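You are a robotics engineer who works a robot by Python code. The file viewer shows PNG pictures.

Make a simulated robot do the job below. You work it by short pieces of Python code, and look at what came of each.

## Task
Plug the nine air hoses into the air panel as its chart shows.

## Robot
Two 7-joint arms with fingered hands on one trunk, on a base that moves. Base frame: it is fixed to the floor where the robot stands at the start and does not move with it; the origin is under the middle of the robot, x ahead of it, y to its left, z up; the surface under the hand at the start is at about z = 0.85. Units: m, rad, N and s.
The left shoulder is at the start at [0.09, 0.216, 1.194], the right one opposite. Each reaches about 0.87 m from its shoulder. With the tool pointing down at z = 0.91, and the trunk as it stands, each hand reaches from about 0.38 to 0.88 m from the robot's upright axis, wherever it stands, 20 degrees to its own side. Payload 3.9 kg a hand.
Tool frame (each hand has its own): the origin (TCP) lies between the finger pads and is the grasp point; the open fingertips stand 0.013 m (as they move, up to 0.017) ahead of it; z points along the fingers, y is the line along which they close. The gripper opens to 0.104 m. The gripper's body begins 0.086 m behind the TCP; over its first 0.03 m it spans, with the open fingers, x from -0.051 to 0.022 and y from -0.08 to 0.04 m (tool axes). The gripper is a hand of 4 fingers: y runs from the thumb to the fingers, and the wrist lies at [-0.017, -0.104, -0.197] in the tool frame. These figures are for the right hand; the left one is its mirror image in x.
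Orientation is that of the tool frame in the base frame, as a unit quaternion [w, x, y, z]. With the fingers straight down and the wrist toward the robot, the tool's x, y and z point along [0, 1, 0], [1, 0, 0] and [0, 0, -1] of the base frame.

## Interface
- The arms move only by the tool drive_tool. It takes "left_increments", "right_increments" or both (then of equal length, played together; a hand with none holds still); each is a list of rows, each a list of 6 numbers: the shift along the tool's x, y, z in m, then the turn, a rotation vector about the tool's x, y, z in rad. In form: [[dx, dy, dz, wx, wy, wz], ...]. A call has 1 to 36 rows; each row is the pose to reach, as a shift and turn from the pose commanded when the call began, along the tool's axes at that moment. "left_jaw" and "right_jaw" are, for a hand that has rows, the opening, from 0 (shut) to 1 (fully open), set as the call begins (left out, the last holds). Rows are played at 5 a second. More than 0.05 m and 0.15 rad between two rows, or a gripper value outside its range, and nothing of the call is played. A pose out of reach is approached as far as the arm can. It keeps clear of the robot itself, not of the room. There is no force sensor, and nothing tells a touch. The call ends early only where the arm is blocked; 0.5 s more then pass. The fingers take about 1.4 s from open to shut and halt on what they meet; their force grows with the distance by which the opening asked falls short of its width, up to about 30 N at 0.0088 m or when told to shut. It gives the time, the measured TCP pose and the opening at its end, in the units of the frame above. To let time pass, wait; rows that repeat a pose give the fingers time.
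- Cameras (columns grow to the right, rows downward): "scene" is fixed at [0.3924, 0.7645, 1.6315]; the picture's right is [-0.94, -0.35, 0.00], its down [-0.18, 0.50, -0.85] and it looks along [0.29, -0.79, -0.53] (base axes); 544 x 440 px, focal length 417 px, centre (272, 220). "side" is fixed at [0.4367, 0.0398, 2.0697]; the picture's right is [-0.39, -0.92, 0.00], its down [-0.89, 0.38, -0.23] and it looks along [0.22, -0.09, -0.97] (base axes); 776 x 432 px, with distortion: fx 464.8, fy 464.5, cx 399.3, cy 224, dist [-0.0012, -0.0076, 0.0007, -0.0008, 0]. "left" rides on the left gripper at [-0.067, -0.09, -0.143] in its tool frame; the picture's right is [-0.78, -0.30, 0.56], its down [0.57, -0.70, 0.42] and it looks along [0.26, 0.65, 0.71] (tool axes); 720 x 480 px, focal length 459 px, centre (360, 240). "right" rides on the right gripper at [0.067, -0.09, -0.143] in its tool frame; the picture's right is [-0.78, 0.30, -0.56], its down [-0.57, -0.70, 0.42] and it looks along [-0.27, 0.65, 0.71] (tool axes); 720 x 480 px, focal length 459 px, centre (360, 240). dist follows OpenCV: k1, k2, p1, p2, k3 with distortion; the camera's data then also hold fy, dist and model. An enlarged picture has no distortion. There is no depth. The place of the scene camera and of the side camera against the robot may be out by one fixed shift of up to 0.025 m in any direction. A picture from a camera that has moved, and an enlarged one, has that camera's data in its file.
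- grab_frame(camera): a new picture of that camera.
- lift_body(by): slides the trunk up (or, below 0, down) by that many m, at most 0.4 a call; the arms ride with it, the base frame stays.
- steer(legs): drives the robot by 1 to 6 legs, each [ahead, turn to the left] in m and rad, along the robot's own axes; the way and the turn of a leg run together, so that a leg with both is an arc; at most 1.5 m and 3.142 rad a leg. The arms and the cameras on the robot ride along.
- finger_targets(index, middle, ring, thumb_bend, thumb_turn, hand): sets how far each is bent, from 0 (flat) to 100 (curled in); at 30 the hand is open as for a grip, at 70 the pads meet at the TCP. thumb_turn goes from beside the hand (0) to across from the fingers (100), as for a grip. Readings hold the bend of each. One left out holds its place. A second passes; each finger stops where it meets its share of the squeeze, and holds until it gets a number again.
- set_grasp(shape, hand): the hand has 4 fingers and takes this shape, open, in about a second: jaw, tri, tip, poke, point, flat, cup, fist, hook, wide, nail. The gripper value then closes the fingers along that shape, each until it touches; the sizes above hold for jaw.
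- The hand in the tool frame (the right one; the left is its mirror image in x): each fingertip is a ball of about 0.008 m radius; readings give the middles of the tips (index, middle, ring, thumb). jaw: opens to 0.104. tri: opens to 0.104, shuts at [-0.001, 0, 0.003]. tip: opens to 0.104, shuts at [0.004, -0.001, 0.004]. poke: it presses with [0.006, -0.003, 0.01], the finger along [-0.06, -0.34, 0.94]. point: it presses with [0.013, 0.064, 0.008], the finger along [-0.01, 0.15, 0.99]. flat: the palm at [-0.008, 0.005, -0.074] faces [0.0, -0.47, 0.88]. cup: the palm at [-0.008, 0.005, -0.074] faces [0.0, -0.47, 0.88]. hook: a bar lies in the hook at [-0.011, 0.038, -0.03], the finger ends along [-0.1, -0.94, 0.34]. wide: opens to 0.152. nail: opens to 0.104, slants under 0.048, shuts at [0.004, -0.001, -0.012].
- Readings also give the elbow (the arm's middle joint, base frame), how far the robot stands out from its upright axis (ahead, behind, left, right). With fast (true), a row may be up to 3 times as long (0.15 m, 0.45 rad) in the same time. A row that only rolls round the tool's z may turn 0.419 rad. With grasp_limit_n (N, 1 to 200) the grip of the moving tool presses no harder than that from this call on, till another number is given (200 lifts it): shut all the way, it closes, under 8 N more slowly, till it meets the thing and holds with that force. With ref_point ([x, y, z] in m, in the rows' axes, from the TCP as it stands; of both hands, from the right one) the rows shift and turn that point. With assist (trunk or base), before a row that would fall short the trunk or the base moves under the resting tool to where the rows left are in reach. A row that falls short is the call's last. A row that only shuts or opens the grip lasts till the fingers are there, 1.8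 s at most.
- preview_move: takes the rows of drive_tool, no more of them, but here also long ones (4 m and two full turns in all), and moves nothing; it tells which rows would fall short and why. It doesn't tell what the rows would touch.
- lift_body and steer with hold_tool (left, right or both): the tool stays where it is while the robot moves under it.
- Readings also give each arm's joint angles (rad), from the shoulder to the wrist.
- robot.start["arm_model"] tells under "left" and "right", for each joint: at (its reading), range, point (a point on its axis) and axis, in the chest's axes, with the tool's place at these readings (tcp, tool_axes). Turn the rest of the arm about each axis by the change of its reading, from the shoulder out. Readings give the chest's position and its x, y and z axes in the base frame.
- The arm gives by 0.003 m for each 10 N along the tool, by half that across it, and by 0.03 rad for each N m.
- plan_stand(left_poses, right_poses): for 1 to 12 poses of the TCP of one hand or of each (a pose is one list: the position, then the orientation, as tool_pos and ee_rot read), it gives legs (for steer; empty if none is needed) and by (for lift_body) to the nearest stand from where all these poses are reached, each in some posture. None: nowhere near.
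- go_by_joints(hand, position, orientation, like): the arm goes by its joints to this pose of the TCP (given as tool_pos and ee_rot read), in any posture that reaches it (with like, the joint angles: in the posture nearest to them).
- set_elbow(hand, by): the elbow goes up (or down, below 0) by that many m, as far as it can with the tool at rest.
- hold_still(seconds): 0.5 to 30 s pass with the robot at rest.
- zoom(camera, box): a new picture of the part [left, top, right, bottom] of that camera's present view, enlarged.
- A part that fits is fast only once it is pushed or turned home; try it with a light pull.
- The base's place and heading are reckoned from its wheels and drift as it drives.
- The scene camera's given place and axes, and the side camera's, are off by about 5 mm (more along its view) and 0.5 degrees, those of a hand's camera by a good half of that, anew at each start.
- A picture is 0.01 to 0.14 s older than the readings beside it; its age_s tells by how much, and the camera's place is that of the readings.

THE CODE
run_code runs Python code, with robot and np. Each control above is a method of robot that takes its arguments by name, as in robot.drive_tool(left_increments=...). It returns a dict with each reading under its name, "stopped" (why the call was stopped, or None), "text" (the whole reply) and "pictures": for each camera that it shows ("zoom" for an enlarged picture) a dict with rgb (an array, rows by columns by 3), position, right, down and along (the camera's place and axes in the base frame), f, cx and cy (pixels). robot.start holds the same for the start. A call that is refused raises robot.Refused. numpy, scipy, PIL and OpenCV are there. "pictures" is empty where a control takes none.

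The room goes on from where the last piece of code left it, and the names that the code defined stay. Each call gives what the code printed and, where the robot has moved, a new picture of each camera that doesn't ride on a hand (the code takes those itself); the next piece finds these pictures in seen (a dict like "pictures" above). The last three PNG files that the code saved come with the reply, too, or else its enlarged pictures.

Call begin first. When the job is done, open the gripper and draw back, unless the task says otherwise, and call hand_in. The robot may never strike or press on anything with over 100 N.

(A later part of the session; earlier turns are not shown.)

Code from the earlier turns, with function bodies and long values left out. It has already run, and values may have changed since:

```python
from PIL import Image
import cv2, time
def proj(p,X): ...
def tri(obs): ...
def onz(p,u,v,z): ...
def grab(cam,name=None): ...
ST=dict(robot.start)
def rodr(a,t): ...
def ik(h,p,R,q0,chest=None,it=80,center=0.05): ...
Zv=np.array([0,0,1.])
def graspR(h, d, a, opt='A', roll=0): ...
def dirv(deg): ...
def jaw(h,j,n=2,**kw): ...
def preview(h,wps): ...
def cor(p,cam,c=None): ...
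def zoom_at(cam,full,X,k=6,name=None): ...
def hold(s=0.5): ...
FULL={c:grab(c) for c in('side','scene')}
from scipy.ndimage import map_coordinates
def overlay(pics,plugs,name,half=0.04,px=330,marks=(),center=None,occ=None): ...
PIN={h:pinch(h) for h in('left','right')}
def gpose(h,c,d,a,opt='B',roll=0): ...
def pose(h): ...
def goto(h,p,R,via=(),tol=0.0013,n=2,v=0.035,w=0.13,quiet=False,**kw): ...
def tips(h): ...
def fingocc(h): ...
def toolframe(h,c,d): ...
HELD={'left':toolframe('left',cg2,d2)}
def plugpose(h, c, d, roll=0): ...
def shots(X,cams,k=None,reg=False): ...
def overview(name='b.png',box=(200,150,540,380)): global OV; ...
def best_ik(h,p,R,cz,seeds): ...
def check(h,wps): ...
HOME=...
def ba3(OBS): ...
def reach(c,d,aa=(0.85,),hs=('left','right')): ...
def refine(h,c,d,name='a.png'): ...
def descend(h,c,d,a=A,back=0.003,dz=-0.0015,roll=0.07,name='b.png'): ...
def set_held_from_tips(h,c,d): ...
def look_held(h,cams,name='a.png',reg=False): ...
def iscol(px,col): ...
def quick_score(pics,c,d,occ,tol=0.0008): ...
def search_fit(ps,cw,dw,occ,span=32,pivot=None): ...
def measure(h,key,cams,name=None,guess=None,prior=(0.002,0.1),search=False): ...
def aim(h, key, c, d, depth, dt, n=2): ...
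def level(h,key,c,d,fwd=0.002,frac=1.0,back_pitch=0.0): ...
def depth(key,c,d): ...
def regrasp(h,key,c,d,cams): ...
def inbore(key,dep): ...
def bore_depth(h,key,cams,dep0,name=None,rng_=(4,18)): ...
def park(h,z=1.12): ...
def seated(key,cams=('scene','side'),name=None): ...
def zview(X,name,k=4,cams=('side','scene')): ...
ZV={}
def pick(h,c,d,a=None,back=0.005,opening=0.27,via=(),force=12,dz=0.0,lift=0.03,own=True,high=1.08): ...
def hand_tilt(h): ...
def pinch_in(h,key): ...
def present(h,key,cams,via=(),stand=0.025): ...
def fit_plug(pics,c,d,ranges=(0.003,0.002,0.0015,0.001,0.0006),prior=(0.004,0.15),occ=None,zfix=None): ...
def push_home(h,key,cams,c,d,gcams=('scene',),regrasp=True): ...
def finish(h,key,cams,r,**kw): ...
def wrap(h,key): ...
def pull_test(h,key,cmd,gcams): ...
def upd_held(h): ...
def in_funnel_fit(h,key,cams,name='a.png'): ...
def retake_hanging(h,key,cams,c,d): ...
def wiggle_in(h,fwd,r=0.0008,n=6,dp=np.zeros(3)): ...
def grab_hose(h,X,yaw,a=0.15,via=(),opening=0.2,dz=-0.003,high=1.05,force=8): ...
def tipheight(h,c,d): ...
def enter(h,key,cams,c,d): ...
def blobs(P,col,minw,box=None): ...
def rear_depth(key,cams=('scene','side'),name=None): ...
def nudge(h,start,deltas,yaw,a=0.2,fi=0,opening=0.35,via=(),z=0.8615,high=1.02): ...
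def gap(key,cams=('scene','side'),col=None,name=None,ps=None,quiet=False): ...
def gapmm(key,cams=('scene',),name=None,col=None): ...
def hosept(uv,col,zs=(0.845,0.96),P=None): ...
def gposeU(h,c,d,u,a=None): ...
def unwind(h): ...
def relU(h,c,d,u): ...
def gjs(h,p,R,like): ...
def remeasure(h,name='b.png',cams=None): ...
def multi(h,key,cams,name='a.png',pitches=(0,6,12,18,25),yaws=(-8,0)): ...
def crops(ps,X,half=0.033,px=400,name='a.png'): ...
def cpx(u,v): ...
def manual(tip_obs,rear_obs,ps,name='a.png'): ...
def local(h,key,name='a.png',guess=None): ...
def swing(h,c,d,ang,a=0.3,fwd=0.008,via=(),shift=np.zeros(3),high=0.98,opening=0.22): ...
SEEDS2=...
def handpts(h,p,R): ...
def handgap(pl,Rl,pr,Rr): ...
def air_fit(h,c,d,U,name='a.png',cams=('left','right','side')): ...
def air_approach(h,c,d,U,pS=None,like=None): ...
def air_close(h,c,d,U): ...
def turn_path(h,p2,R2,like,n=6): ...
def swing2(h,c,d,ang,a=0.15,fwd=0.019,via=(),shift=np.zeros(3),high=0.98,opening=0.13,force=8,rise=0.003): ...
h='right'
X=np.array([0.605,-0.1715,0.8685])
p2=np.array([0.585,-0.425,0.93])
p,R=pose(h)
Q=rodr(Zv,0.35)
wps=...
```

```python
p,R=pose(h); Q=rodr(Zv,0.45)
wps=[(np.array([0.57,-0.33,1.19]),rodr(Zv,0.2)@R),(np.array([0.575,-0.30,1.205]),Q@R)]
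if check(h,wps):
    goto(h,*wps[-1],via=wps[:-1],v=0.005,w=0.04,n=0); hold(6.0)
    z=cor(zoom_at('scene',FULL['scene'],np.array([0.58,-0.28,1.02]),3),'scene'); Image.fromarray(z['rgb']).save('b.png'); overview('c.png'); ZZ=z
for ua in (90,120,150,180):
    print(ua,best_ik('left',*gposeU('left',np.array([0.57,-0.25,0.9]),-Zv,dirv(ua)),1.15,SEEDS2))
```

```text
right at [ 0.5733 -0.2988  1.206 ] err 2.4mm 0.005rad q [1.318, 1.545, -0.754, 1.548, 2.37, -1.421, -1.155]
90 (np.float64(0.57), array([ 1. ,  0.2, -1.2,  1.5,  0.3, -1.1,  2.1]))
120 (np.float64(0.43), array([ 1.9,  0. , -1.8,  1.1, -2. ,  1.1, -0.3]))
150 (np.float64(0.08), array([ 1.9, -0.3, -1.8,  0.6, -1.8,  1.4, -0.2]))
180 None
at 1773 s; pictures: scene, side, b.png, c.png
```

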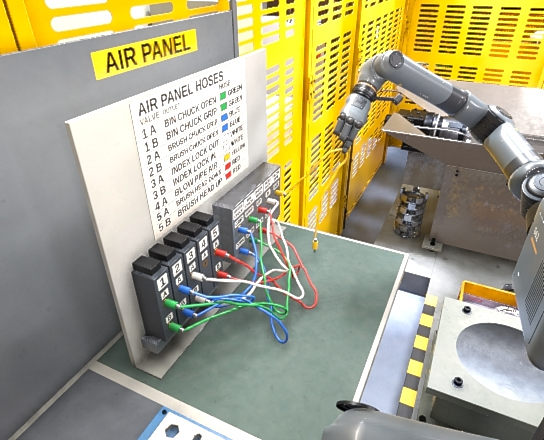

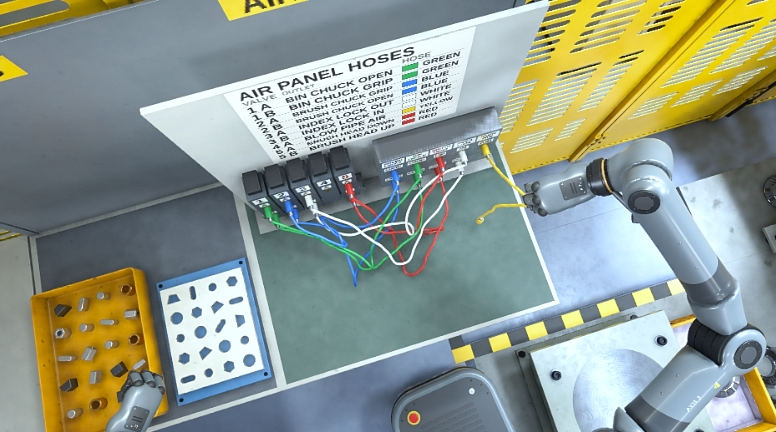

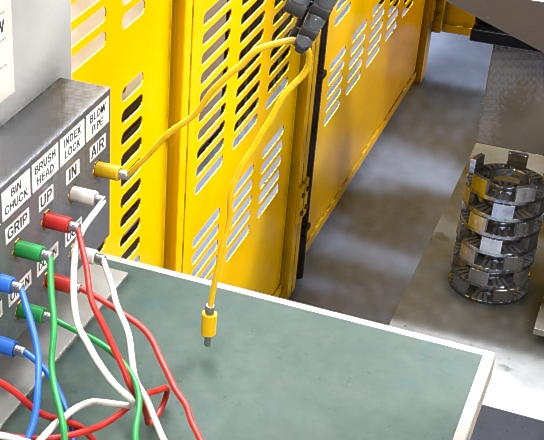

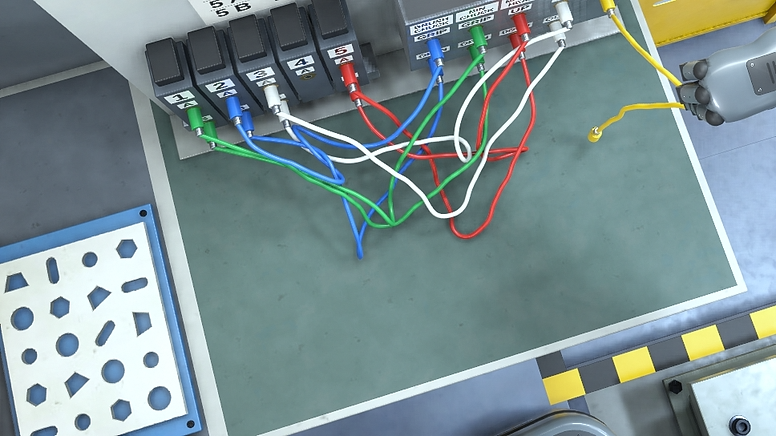

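```python
X,e=tri([(OV,594,135),(ZZ,209,325)]); print(X,e)
for i in range(3):
    ps=shots(X,['scene','side']); cB,dB,q=fit_plug(ps,X,-Zv); print(cB,dB,q); hold(0.7)
h='left'; U=dirv(108)
pG,RG=gposeU(h,cB+Zv*0.0065,-Zv,U); print(handgap(pG,RG,*pose('right')),best_ik(h,pG,RG,1.15,SEEDS2),ST['left_joint angles'])
overlay(ps,[(cB,dB)],'a.png',px=200)
if gjs(h,np.array([0.55,0.22,1.14]),RG,[1.3,1.7,-1.2,1.9,-1.7,0.8,-1.3]):
    print(preview(h,[(np.array([0.56,-0.13,1.10]),RG),(pG+U*0.04,RG),(pG,RG)])[:300])
```

```text
[ 0.6294 -0.2632  0.8943] [2.7, 2.7]
[ 0.6325 -0.2681  0.8927] [ 0.0185 -0.0397 -0.999 ] [(38, 0.0), (43, 0.0)]
[ 0.6276 -0.2619  0.8953] [-0.0022 -0.0647 -0.9979] [(37, 0.1), (18, 0.1)]
[ 0.6278 -0.2615  0.8959] [ 0.0145 -0.0649 -0.9978] [(31, 0.4), (15, 0.4)]
(np.float64(0.112), (np.int64(13), np.int64(0))) (np.float64(0.47), array([ 1.8,  0.1, -1.7,  0.9, -2. ,  0.8, -0.7])) [1.428, 2.075, -1.513, 1.756, 2.267, -0.56, -1.508]
gjs [ 1.36  1.87 -1.13  2.02 -1.44  0.84 -1.71] xmax 0.653 zmin 1.081 y 0.18 0.61
left gj None [0.5499, 0.2204, 1.1404] [1.285, 1.862, -1.051, 2.018, -1.447, 0.846, -1.696]
every row is in reach
left fingertips at the last pose, as now bent (base frame): [[0.643, -0.256, 0.902], [0.604, -0.224, 0.929], [0.59, -0.209, 0.923], [0.608, -0.269, 0.902]]
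at 1783 s; pictures: scene, side, a.png
```

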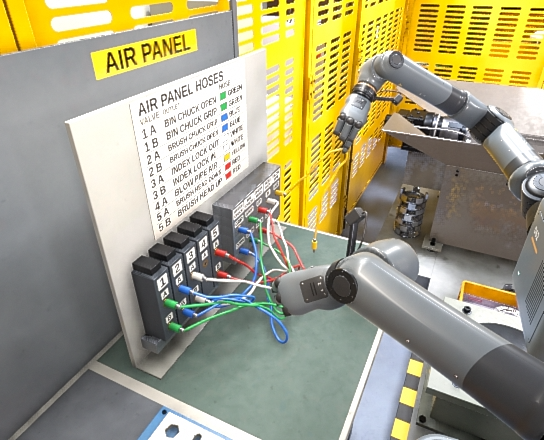

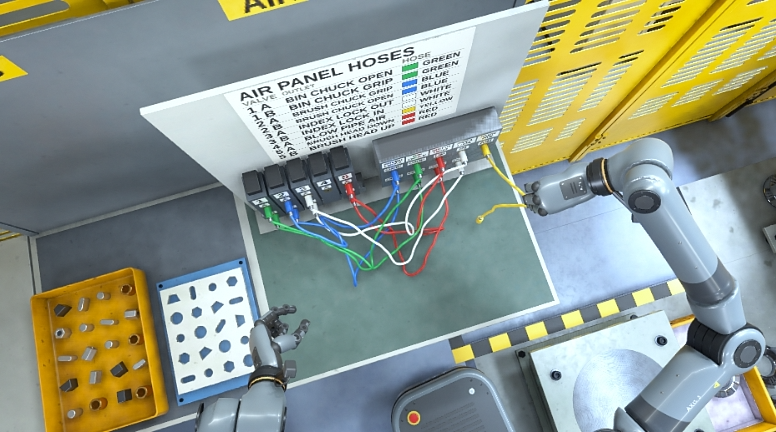

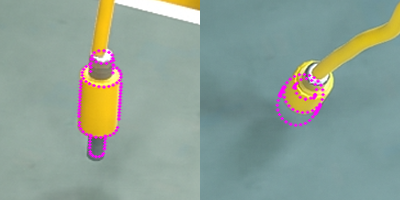

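```python
goto(h,np.array([0.56,-0.13,1.08]),RG,v=0.025,n=0,quiet=True); hold(8.0)
for i in range(3):
    ps=shots(X,['scene','side','left']); c,d,q=fit_plug(ps,np.array([0.630,-0.265,0.894]),-Zv); print(c,d,q); hold(0.5)
overlay(ps,[(c,d)],'a.png',px=220)
```

```text
[ 0.6303 -0.2673  0.8916] [ 0.0014 -0.0191 -0.9998] [(28, 0.2), (39, 0.0), (49, 1.0)]
[ 0.6303 -0.2671  0.8916] [ 0.0076 -0.0108 -0.9999] [(33, 0.1), (34, 0.1), (52, 1.0)]
[ 0.6303 -0.2672  0.8917] [ 0.0035 -0.0165 -0.9999] [(30, 0.2), (38, 0.1), (50, 1.0)]
at 1797 s; pictures: scene, side, a.png
```

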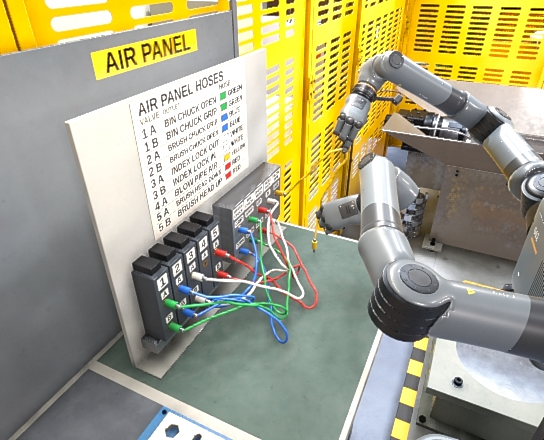

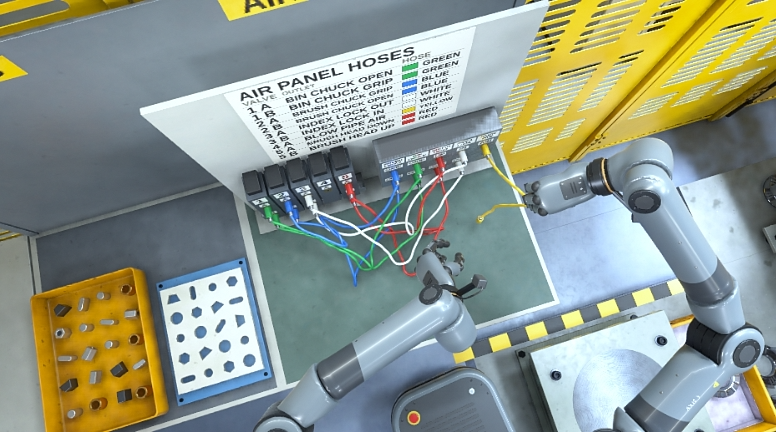

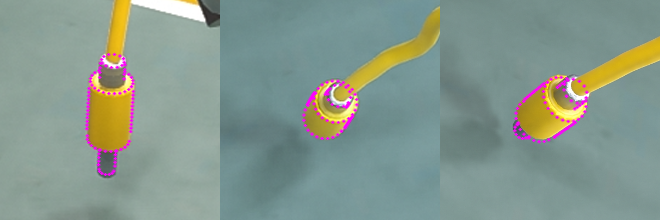

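```python
def air_fit(h,c,d,U,name='a.png',cams=('left','scene','side')):
    ps=shots(c,cams); c,d,q=fit_plug(ps,c,d,occ=fingocc(h)); tp=tips(h); print(c,d,q); relU(h,c,d,U)
    overlay(ps,[(c,d)],name,px=280,marks=[tp[0],tp[3]]); return c,d
r=air_approach(h,c,-Zv,U); print(pose('right')[0],ST['chest position'])
```

```text
[ 0.6304 -0.2672  0.8921] [ 0.0084 -0.0219 -0.9997] [(54, 0.4), (3, 0.1), (39, 0.1)]
index [ -7.  -26.2  41.9] thumb [-8.  24.5 37.8] w 0.0343
left at [ 0.6292 -0.2638  0.8977] err 0.6mm 0.004rad q [1.485, 0.065, -1.358, 0.955, -2.429, 0.983, -0.815]
[ 0.6314 -0.2672  0.8912] [ 0.0021 -0.0209 -0.9998] [(39, 0.2), (0, 0.0), (32, 0.0)]
index [ -6.  -18.3  -0.8] thumb [-7.5 20.2 -2.6] w 0.0205
[ 0.5737 -0.2989  1.2057] [0.0005, -0.0029, 1.1609]
at 1807 s; pictures: scene, side, b.png, a.png
```

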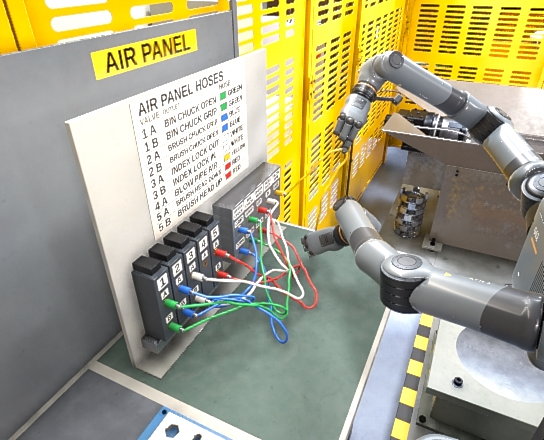

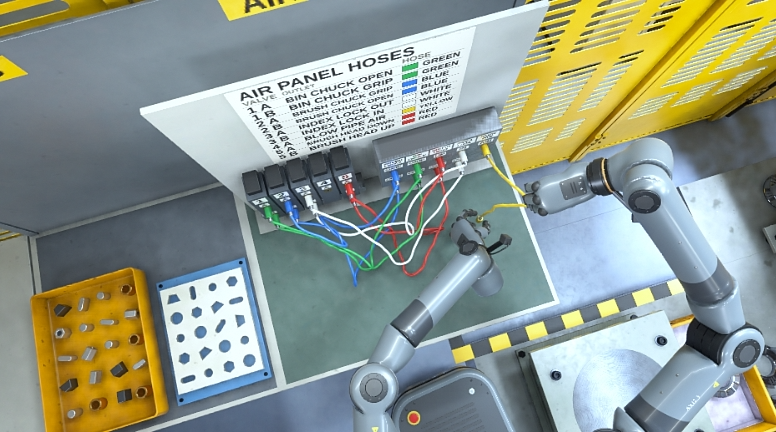

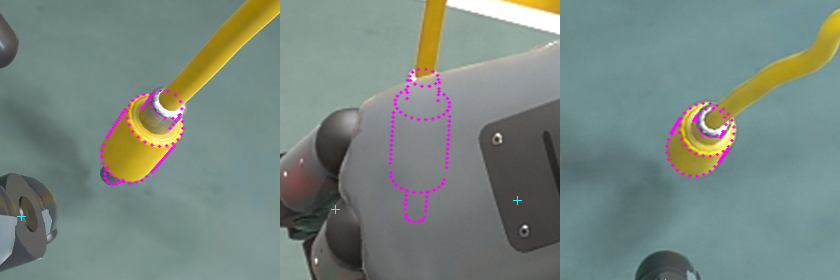

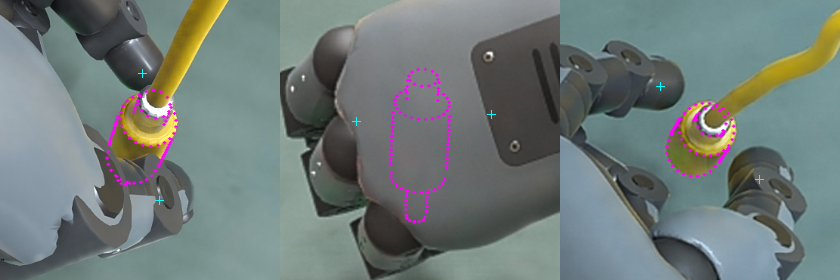

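```python
c,d=r; jaw(h,0.0,4,grasp_limit_n=14); c,d=air_fit(h,c,d,U,'b.png',cams=('left','side')); HELD[h]=toolframe(h,c,d)
p,R=pose(h)
if 0.004<ST['left_gripper_width']<0.015:
    w0=[(p+np.array([-0.03,0.01,0.06]),R),(np.array([0.57,-0.12,1.06]),R)]
    print([handgap(a,b,*pose('right')) for a,b in w0])
    if check(h,w0):
        goto(h,*w0[-1],via=w0[:-1],v=0.012,n=0)
        wps=turn_path(h,*plugpose(h,np.array([0.58,-0.06,1.12]),dirv(-20)),[1.6,1.2,-1.6,1.8,-0.9,0.3,1.5])
        print([handgap(a,b,*pose('right'))[0] for a,b in wps])
    overview('a.png')
```

```text
[ 0.632  -0.2654  0.8925] [ 0.0362 -0.0103 -0.9993] [(32, 0.4), (30, 0.1)]
index [ -5.8 -13.7  -2.6] thumb [-5.2 13.9 -3. ] w 0.012
[(np.float64(0.073), (np.int64(13), np.int64(0))), (np.float64(0.126), (np.int64(13), np.int64(2)))]
left at [ 0.5714 -0.1204  1.0618] err 2.3mm 0.000rad q [1.599, 0.728, -1.225, 1.751, -2.176, 1.25, -0.812]
[ 1.6   0.73 -1.23  1.75 -2.18  1.25 -0.81] [ 1.76  1.17 -1.65  1.84 -0.83  0.22  1.81] 0.0
  d [-0.17 -0.42 -0.89] z [ 0.28 -0.82 -0.49]
  d [-0.22 -0.78 -0.59] z [ 0.44 -0.86 -0.28]
  d [-0.04 -0.98 -0.21] z [ 0.65 -0.74 -0.19]
  d [ 0.32 -0.94  0.09] z [ 0.81 -0.53 -0.26]
  d [ 0.7  -0.69  0.17] z [ 0.82 -0.34 -0.46]
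  d [ 0.94 -0.34 -0.  ] z [ 0.68 -0.28 -0.68]
[np.float64(0.169), np.float64(0.172), np.float64(0.188), np.float64(0.193), np.float64(0.164), np.float64(0.166)]
at 1814 s; pictures: scene, side, b.png, a.png
```

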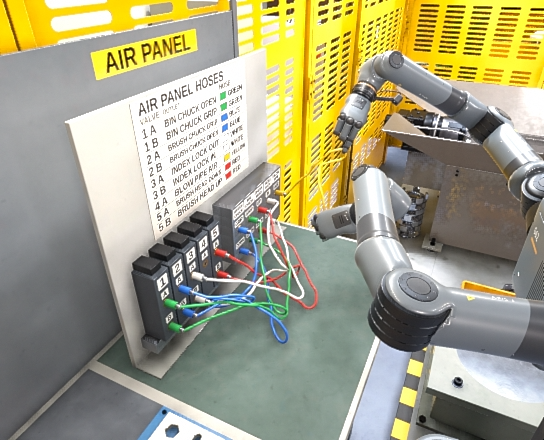

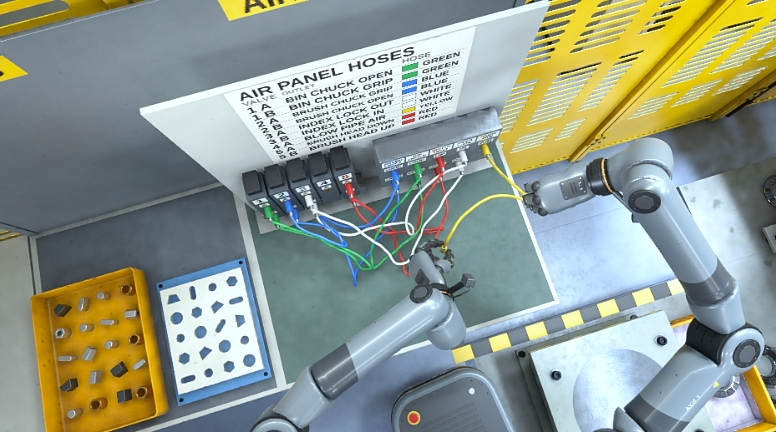

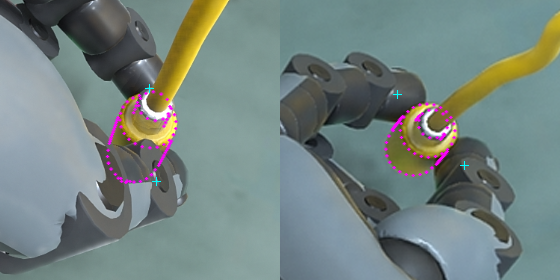

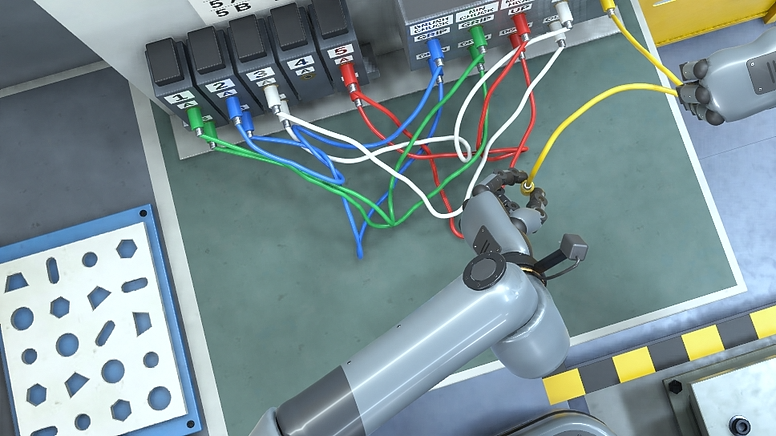

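```python
pR,RR=pose('right'); p2=np.array([0.56,-0.33,1.04])
if check('right',[(p2,RR)]):
    goto('right',p2,RR,v=0.012,n=0,quiet=True); jaw('right',0.3,4); hold(0.5)
    goto('right',*HOME['right'],via=[(p2-RR[:,2]*0.04+np.array([0,-0.01,0.02]),RR),(p2+np.array([-0.01,-0.08,0.11]),RR)],n=0,quiet=True,v=0.025)
    overview('a.png')
```

```text
right at [ 0.5528 -0.4469  1.1495] err 4.2mm 0.002rad q [0.883, 2.211, -0.789, 2.028, 2.377, -0.565, -1.368]
at 1824 s; pictures: scene, side, a.png
```

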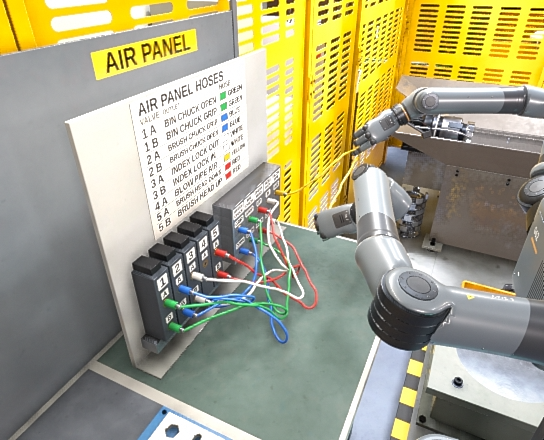

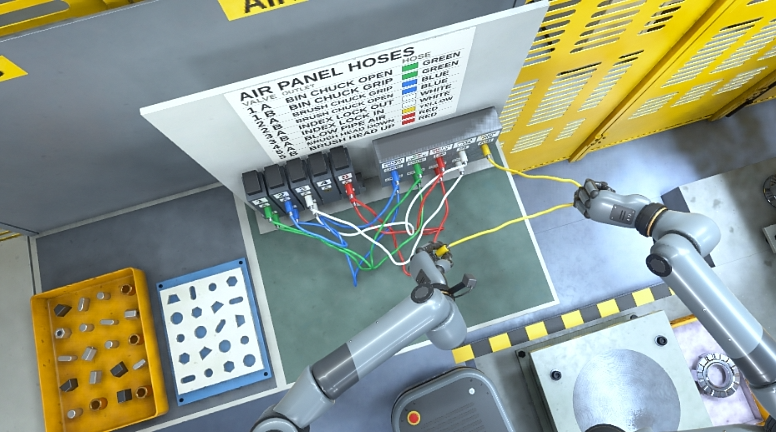

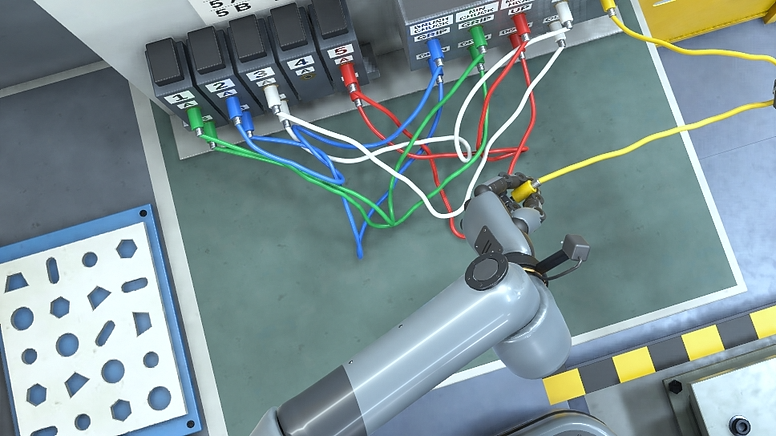

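```python
pR,RR=pose('right')
zs=[grab('right'),cor(zoom_at('scene',FULL['scene'],pR,6),'scene')]
Image.fromarray(np.hstack([np.asarray(z['rgb']).astype('uint8')[:432] for z in zs])).save('a.png')
zs=[grab('left'),cor(zoom_at('side',FULL['side'],pose('left')[0],6),'side')]
Image.fromarray(np.hstack([np.asarray(z['rgb']).astype('uint8')[:432] for z in zs])).save('b.png')
print(ST['right_gripper_width'],ST['left_gripper_width'],tips('right'))
gap('AIR',name='c.png')
```

```text
0.0319 0.0051 [[ 0.5607 -0.4241  1.1404]
 [ 0.5285 -0.4407  1.1905]
 [ 0.5343 -0.4469  1.2093]
 [ 0.5441 -0.4712  1.1475]]
AIR gap [('scene', [1.8, 1.8, 2.4, 4.8, 5.0, 5.2, 6.2, 6.8, 7.6]), ('side', [2.6, 3.0, 3.4, 3.6, 3.8, 5.8, 6.2, 6.4, 6.8])]
at 1829 s; pictures: a.png, b.png, c.png
```

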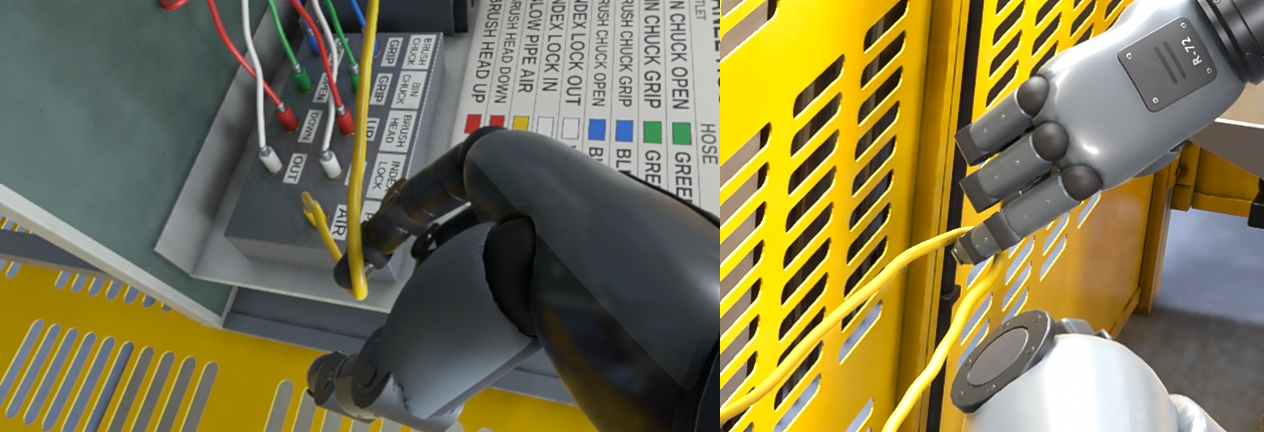

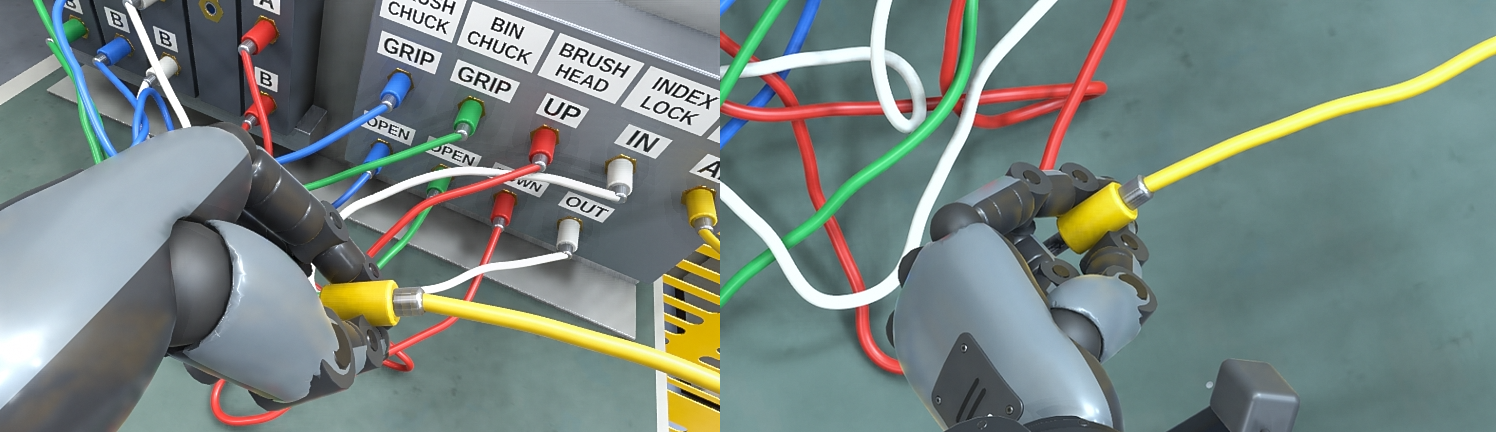

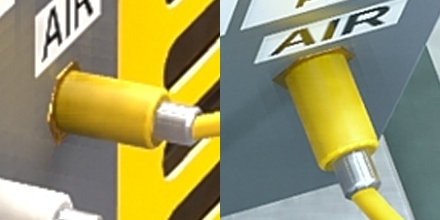

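```python
R2=graspR('right',dirv(-25),0.1,'B'); p2=np.array([0.58,-0.36,1.05])
print(handgap(*pose('left'),p2+np.array([0,0.03,0]),R2))
if check('right',[(p2,R2),(p2+np.array([0,0.03,0.12]),R2)]):
    goto('right',p2,R2,v=0.015,n=0,quiet=True); jaw('right',0.9,5)
    goto('right',p2+np.array([0.0,0.025,0.12]),R2,via=[(p2+np.array([0.0,0.025,0.04]),R2)],v=0.012,n=0,quiet=True); hold(1.0)
    overview('a.png'); z=cor(zoom_at('scene',FULL['scene'],np.array([0.6,-0.28,1.04]),3.5),'scene'); Image.fromarray(z['rgb']).save('b.png')
```

```text
(np.float64(0.133), (np.int64(6), np.int64(2)))
at 1841 s; pictures: scene, side, a.png, b.png
```

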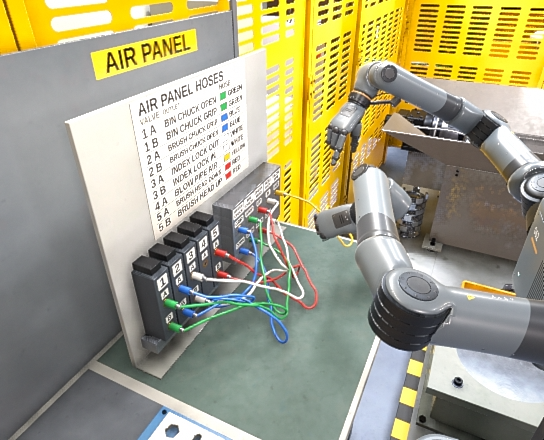

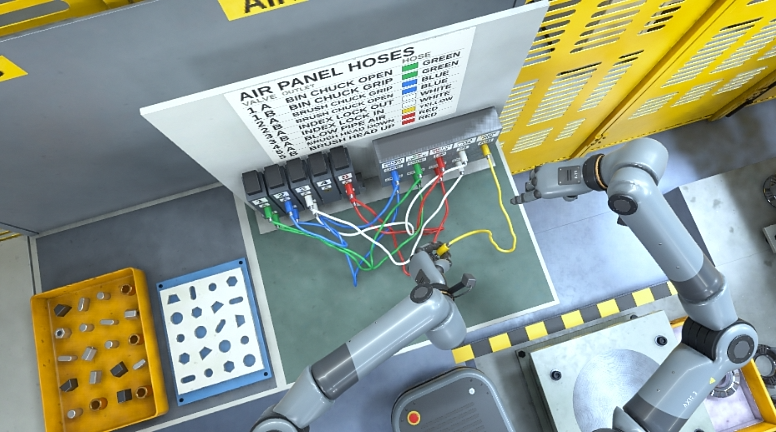

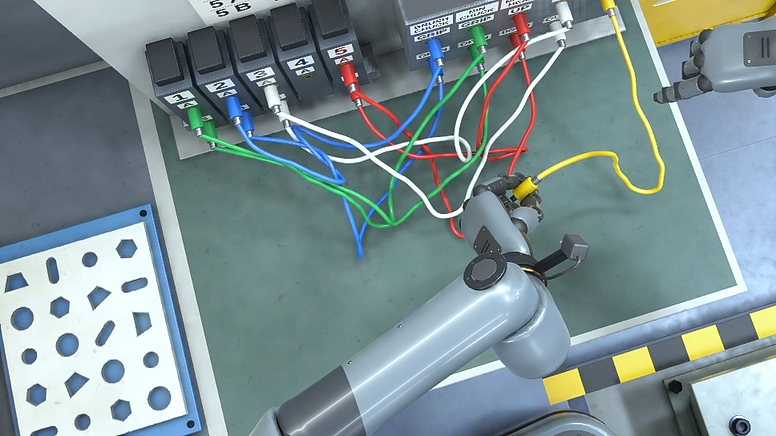

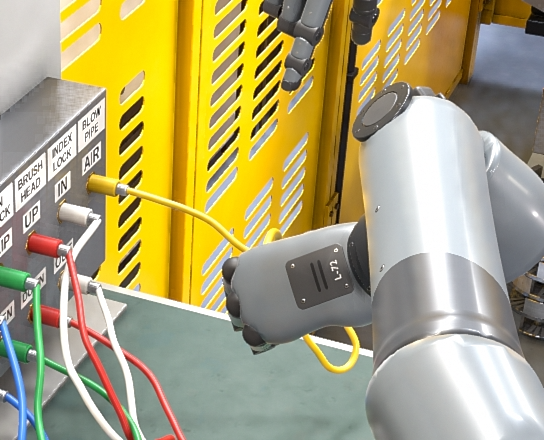

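```python
import inspect
overview('ov.png')
print(pose('left'),pose('right'))
```

```text
(array([ 0.5714, -0.1207,  1.062 ]), array([[-0.4681,  0.8435,  0.2635],
       [ 0.5672,  0.5154, -0.6424],
       [-0.6776, -0.1512, -0.7197]])) (array([ 0.5805, -0.3353,  1.1707]), array([[-0.9008,  0.4244,  0.0915],
       [ 0.4224,  0.9055, -0.0414],
       [-0.1004,  0.0013, -0.9949]]))
at 1845 s; pictures: ov.png
```

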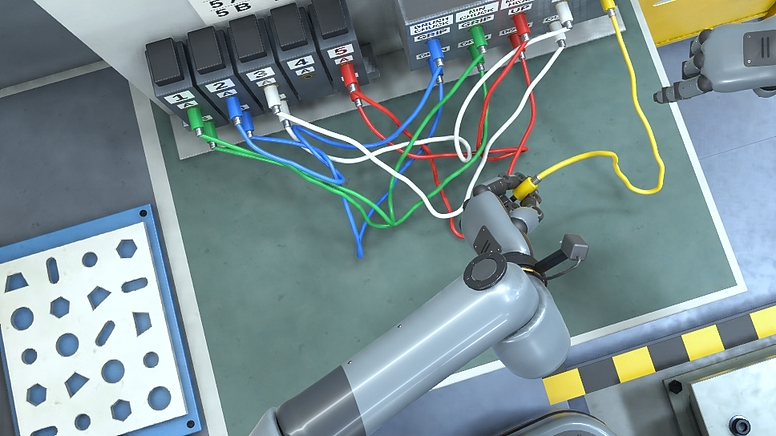

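```python
X=onz(OV,590,155,1.02); print(X)
zview(X,'a.png',k=4)
ps=shots(np.array([0.585,-0.14,1.06]),['left','scene','side'])
overlay(ps,[],'b.png',center=np.array([0.585,-0.14,1.06]),px=380,half=0.06)
print(tips('left'))
```

```text
[ 0.5857 -0.2161  1.02  ]
[[ 0.578  -0.1252  1.0643]
 [ 0.5501 -0.078   1.0962]
 [ 0.5376 -0.0649  1.0883]
 [ 0.5662 -0.1228  1.0611]]
at 1851 s; pictures: a.png, b.png
```

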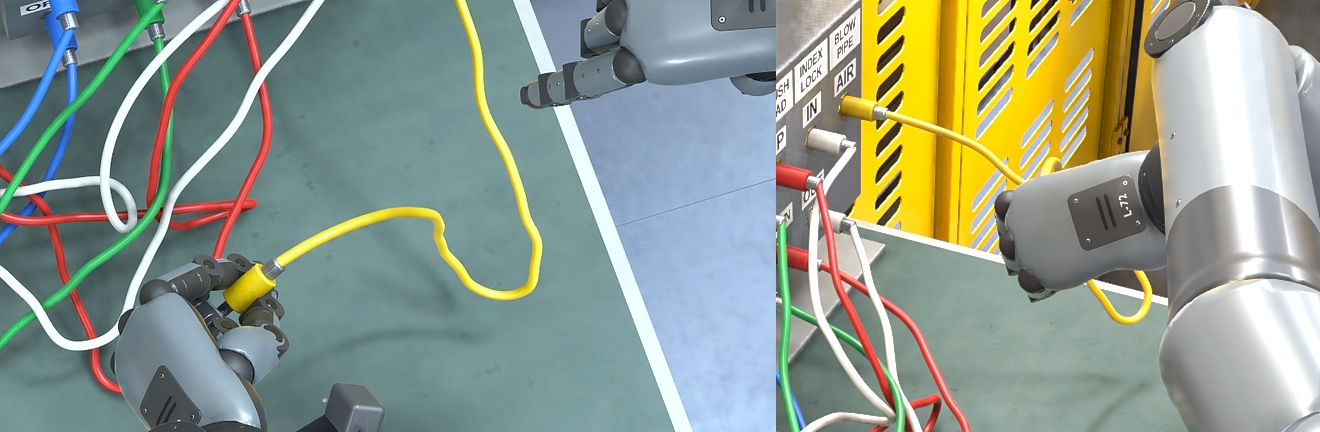

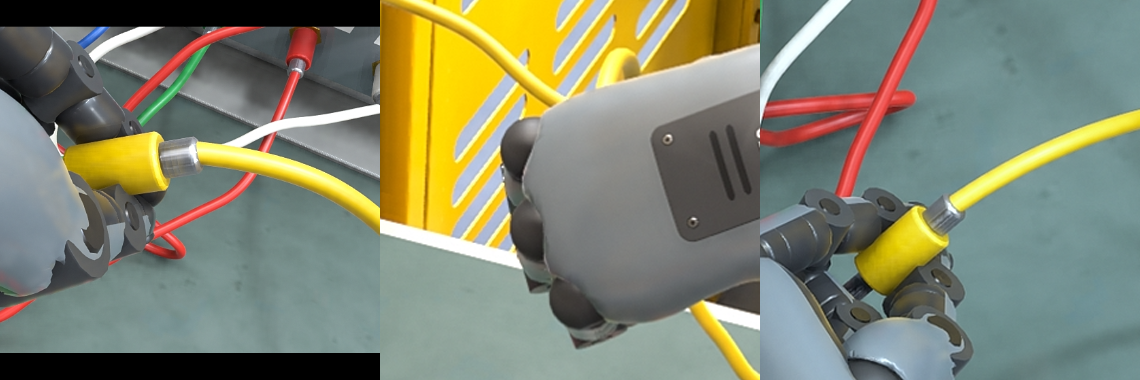

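```python
PL=cor(grab('left'),'left'); PR=cor(grab('right'),'right')
Image.fromarray(np.hstack([np.asarray(PL['rgb']).astype('uint8'),np.asarray(PR['rgb']).astype('uint8')])).save('a.png')
```

```text
at 1854 s; pictures: a.png
```

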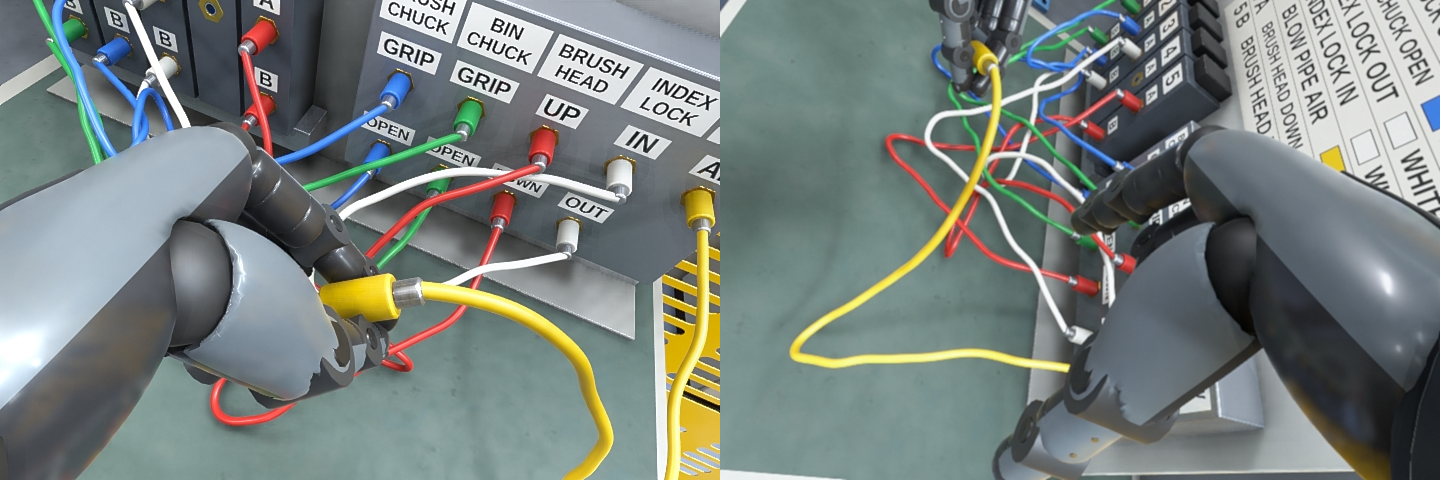

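```python
def hosept2(uv,col,Pv,P=None,zs=(0.85,1.15)):
    P=P or ZV['side']; img=cv2.GaussianBlur(np.asarray(Pv['rgb']).astype('float32'),(0,0),0.8); zz=np.arange(*zs,0.0005)
    Xs=np.array([onz(P,*uv,z) for z in zz]); q=proj(Pv,Xs)-0.5
    px=np.stack([map_coordinates(img[...,ch],[q[:,1],q[:,0]],order=1,mode='constant') for ch in range(3)],-1); m=iscol(px,col)
    runs=[]; i=0
    while i<len(m):
        if m[i]:
            j=i
            while j<len(m) and m[j]: j+=1
            runs.append((np.round(Xs[(i+j-1)//2],4),round((j-i)*0.5,1))); i=j
        else: i+=1
    return runs
for uv in [(285,260),(310,243),(340,227),(370,216),(400,212),(425,213),(440,228),(445,255),(475,288),(510,295),(535,250),(520,200),(495,130),(478,70),(462,5)]:
    print(uv,'L',hosept2(uv,'yellow',PL),'R',hosept2(uv,'yellow',PR))
Image.new('RGB',(8,8)).save('z.png')
```

```text
(285, 260) L [(array([ 0.5757, -0.1373,  1.0935]), 8.0), (array([ 0.5747, -0.136 ,  1.101 ]), 3.5)] R [(array([ 0.5759, -0.1376,  1.092 ]), 11.5)]
(310, 243) L [(array([ 0.5791, -0.154 ,  1.0925]), 8.0), (array([ 0.5779, -0.1524,  1.1005]), 3.0)] R [(array([ 0.609 , -0.195 ,  0.8805]), 38.0), (array([ 0.5794, -0.1545,  1.09  ]), 16.0)]
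(340, 227) L [(array([ 0.5809, -0.1732,  1.091 ]), 13.0)] R [(array([ 0.5993, -0.2006,  0.962 ]), 71.0), (array([ 0.5839, -0.1776,  1.07  ]), 48.5)]
(370, 216) L [(array([ 0.5814, -0.1932,  1.081 ]), 12.5)] R [(array([ 0.5882, -0.2042,  1.0335]), 106.0)]
(400, 212) L [(array([ 0.5802, -0.2154,  1.057 ]), 14.5), (array([ 0.5707, -0.1983,  1.1265]), 4.5), (array([ 0.5697, -0.1966,  1.1335]), 4.0), (array([ 0.5689, -0.1951,  1.1395]), 4.0), (array([ 0.5678, -0.1931,  1.1475]), 0.5)] R [(array([ 0.5816, -0.2179,  1.047 ]), 79.5), (array([ 0.5747, -0.2056,  1.097 ]), 4.0)]
(425, 213) L [(array([ 0.5766, -0.2333,  1.0375]), 14.5), (array([ 0.568 , -0.2163,  1.103 ]), 8.5), (array([ 0.5671, -0.2145,  1.11  ]), 2.5), (array([ 0.5663, -0.2128,  1.1165]), 3.5), (array([ 0.5653, -0.211 ,  1.1235]), 3.0)] R [(array([ 0.5729, -0.2259,  1.066 ]), 97.5)]
(440, 228) L [(array([ 0.5707, -0.2493,  0.992 ]), 49.0), (array([ 0.5592, -0.2244,  1.087 ]), 5.5), (array([ 0.5572, -0.2201,  1.1035]), 20.5)] R [(array([ 0.5877, -0.2865,  0.8505]), 2.0), (array([ 0.5698, -0.2474,  0.9995]), 25.5), (array([ 0.5526, -0.2099,  1.142 ]), 12.5)]
(445, 255) L [(array([ 0.5442, -0.2197,  1.0895]), 6.0), (array([ 0.543 , -0.2167,  1.101 ]), 1.5), (array([ 0.5424, -0.2151,  1.107 ]), 2.0), (array([ 0.5417, -0.2136,  1.113 ]), 2.0)] R [(array([ 0.5592, -0.2564,  0.9475]), 19.5), (array([ 0.538 , -0.2044,  1.1485]), 2.0)]
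(475, 288) L [] R [(array([ 0.5363, -0.275 ,  0.9075]), 21.0)]
(510, 295) L [] R [(array([ 0.5237, -0.2952,  0.902 ]), 48.5)]
(535, 250) L [] R [(array([ 0.541 , -0.3133,  0.935 ]), 12.0), (array([ 0.5339, -0.289 ,  1.0145]), 14.5)]
(520, 200) L [] R [(array([ 0.5709, -0.3112,  0.96  ]), 10.5), (array([ 0.5521, -0.2615,  1.1205]), 13.0)]
(495, 130) L [(array([ 0.6143, -0.3101,  0.9815]), 10.5), (array([ 0.6093, -0.3004,  1.0125]), 39.0)] R [(array([ 0.6125, -0.3067,  0.9925]), 3.5)]
(478, 70) L [(array([ 0.6507, -0.3135,  0.994 ]), 28.0), (array([ 0.6446, -0.3033,  1.0255]), 23.0)] R [(array([ 0.649 , -0.3106,  1.003 ]), 11.0), (array([ 0.6236, -0.2684,  1.134 ]), 0.5)]
(462, 5) L [(array([ 0.6959, -0.3278,  0.979 ]), 13.5), (array([ 0.6912, -0.321 ,  0.9995]), 11.0), (array([ 0.6877, -0.3161,  1.0145]), 11.0)] R [(array([ 0.688 , -0.3166,  1.013 ]), 3.0), (array([ 0.6862, -0.3139,  1.021 ]), 6.0)]
at 1854 s; pictures: z.png
```

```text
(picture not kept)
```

```python
print(HOME); print(PIN)
Xh=np.array([0.5805,-0.209,1.064]); pl,Rl=pose('left'); cz=ST['chest position']
print(cz, ST['right_joint angles'])
for yaw in (-120,-105,-90,-75,-60):
    for a in (-0.3,-0.5,-0.7,-0.9):
        p,R=gpose('right',Xh,dirv(yaw),a)
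        q,e,mg=ik('right',p,R,np.array(ST['right_joint angles']),cz,center=0.0)
        print(yaw,a,handgap(pl,Rl,p,R),np.round(q,2),round(e,4),np.round(mg,2))
Image.new('RGB',(8,8)).save('z.png')
```

```text
{'left': (array([0.56, 0.58, 1.08]), array([[ 0.5707,  0.5736,  0.5876],
       [ 0.3996, -0.8192,  0.4115],
       [ 0.7174,  0.    , -0.6967]])), 'right': (array([ 0.55, -0.45,  1.15]), array([[-0.6314,  0.4226,  0.6501],
       [ 0.2944,  0.9063, -0.3032],
       [-0.7174,  0.    , -0.6967]]))}
{'left': (array([-0.004, -0.001,  0.003]), array([-0.2704,  0.9614,  0.0501])), 'right': (array([ 0.004, -0.001,  0.003]), array([0.2704, 0.9614, 0.0501]))}
[0.0004, -0.0026, 1.1628] [1.229, 1.508, -0.698, 1.574, 2.089, -1.449, -0.682]
-120 -0.3 (np.float64(0.007), (np.int64(13), np.int64(13))) [ 1.15  1.38 -0.97  2.25  1.02 -1.57  2.03] 0.0 0.27
-120 -0.5 (np.float64(0.016), (np.int64(13), np.int64(13))) [ 1.05  1.51 -0.93  2.32  1.   -1.33  2.14] 0.0 0.19
-120 -0.7 (np.float64(0.038), (np.int64(13), np.int64(13))) [ 0.93  1.64 -0.91  2.38  0.92 -1.05  2.28] 0.0 0.14
-120 -0.9 (np.float64(0.048), (np.int64(7), np.int64(7))) [ 0.79  1.75 -0.9   2.4   0.74 -0.77  2.5 ] 0.0 0.11
-105 -0.3 (np.float64(0.004), (np.int64(13), np.int64(13))) [ 1.13  1.48 -0.96  2.25  1.09 -1.33  1.76] 0.0 0.26
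-105 -0.5 (np.float64(0.029), (np.int64(13), np.int64(13))) [ 1.05  1.61 -0.94  2.29  1.13 -1.07  1.84] 0.0 0.22
-105 -0.7 (np.float64(0.054), (np.int64(6), np.int64(6))) [ 0.96  1.72 -0.94  2.31  1.13 -0.79  1.92] 0.0 0.2
-105 -0.9 (np.float64(0.054), (np.int64(6), np.int64(6))) [ 0.87  1.79 -0.97  2.31  1.08 -0.51  2.05] 0.0 0.2
-90 -0.3 (np.float64(0.015), (np.int64(13), np.int64(13))) [ 1.12  1.55 -0.96  2.22  1.21 -1.12  1.46] 0.0 0.29
-90 -0.5 (np.float64(0.047), (np.int64(13), np.int64(13))) [ 1.07  1.64 -0.96  2.21  1.34 -0.9   1.46] 0.0 0.3
-90 -0.7 (np.float64(0.058), (np.int64(6), np.int64(6))) [ 1.03  1.71 -0.97  2.2   1.5  -0.68  1.41] 0.0 0.32
-90 -0.9 (np.float64(0.058), (np.int64(6), np.int64(6))) [ 0.99  1.75 -0.99  2.17  1.74 -0.5   1.29] 0.0 0.34
-75 -0.3 (np.float64(0.034), (np.int64(13), np.int64(13))) [ 1.13  1.57 -0.95  2.15  1.41 -0.99  1.09] 0.0 0.36
-75 -0.5 (np.float64(0.063), (np.int64(6), np.int64(6))) [ 1.1   1.61 -0.95  2.09  1.64 -0.85  1.  ] 0.0 0.42
-75 -0.7 (np.float64(0.063), (np.int64(6), np.int64(6))) [ 1.06  1.63 -0.94  2.02  1.9  -0.76  0.87] 0.0 0.49
-75 -0.9 (np.float64(0.063), (np.int64(6), np.int64(6))) [ 0.99  1.62 -0.9   1.94  2.18 -0.72  0.71] 0.0 0.58
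-60 -0.3 (np.float64(0.056), (np.int64(13), np.int64(13))) [ 1.13  1.54 -0.93  2.04  1.65 -0.96  0.68] 0.0 0.47
-60 -0.5 (np.float64(0.062), (np.int64(6), np.int64(0))) [ 1.11  1.53 -0.91  1.93  1.9  -0.94  0.57] 0.0 0.58
-60 -0.7 (np.float64(0.061), (np.int64(6), np.int64(0))) [ 1.07  1.5  -0.88  1.81  2.13 -0.96  0.46] 0.0 0.7
-60 -0.9 (np.float64(0.061), (np.int64(6), np.int64(0))) [ 1.02  1.46 -0.86  1.69  2.33 -1.    0.38] 0.0 0.53
at 1857 s; pictures: z.png
```

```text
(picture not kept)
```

```python
p,R=gpose('right',Xh,dirv(-85),-0.6)
wps=[(np.array([0.58,-0.29,1.17]),R),(p-R[:,2]*0.05,R),(p-R[:,2]*0.025,R)]
if check('right',wps+[(p,R)]):
    jaw('right',0.32,2,grasp_limit_n=8)
    goto('right',*wps[-1],via=wps[:-1])
    tp=tips('right'); ps=shots(Xh,['right','left','side'])
    overlay(ps,[],'a.png',center=Xh,px=380,marks=[tp[0],tp[3],Xh],half=0.06)
```

```text
right at [ 0.581  -0.2283  1.0847] err 0.3mm 0.003rad q [1.094, 1.696, -0.937, 2.128, 1.641, -0.813, 1.196]
at 1871 s; pictures: scene, side, a.png
```

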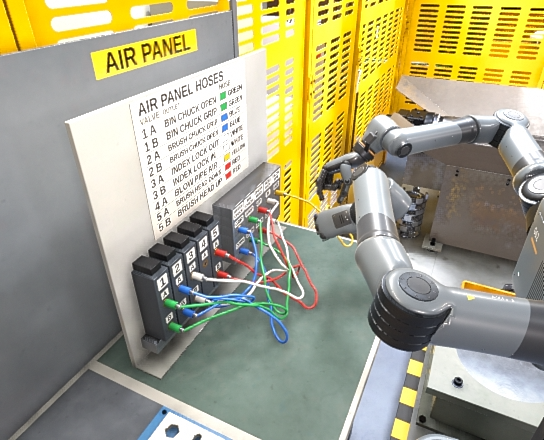

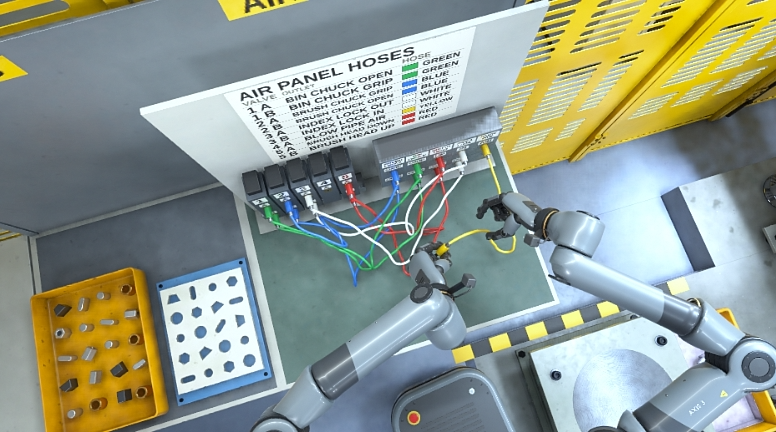

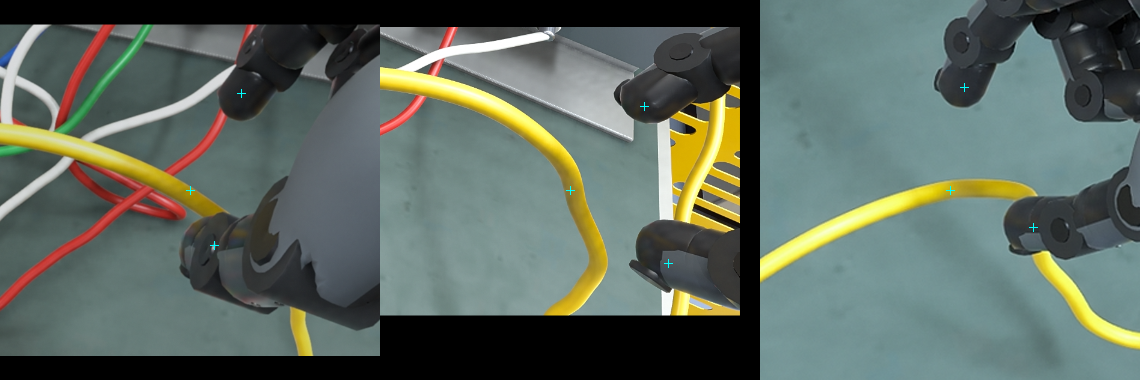

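```python
goto('right',p+R[:,2]*0.003,R,v=0.008,n=1)
jaw('right',0.0,4,grasp_limit_n=8); print(ST['right_gripper_width'],tips('right'))
tp=tips('right'); ps=shots(Xh,['right','left','side'])
overlay(ps,[],'a.png',center=Xh,px=380,marks=[tp[0],tp[3]],half=0.06)
```

```text
right at [ 0.583  -0.2121  1.0607] err 2.6mm 0.007rad q [1.061, 1.655, -0.967, 2.159, 1.515, -0.778, 1.293]
0.0 [[ 0.5893 -0.2048  1.0602]
 [ 0.5772 -0.2491  1.0968]
 [ 0.5699 -0.2687  1.0938]
 [ 0.575  -0.2085  1.0585]]
at 1883 s; pictures: scene, side, a.png
```

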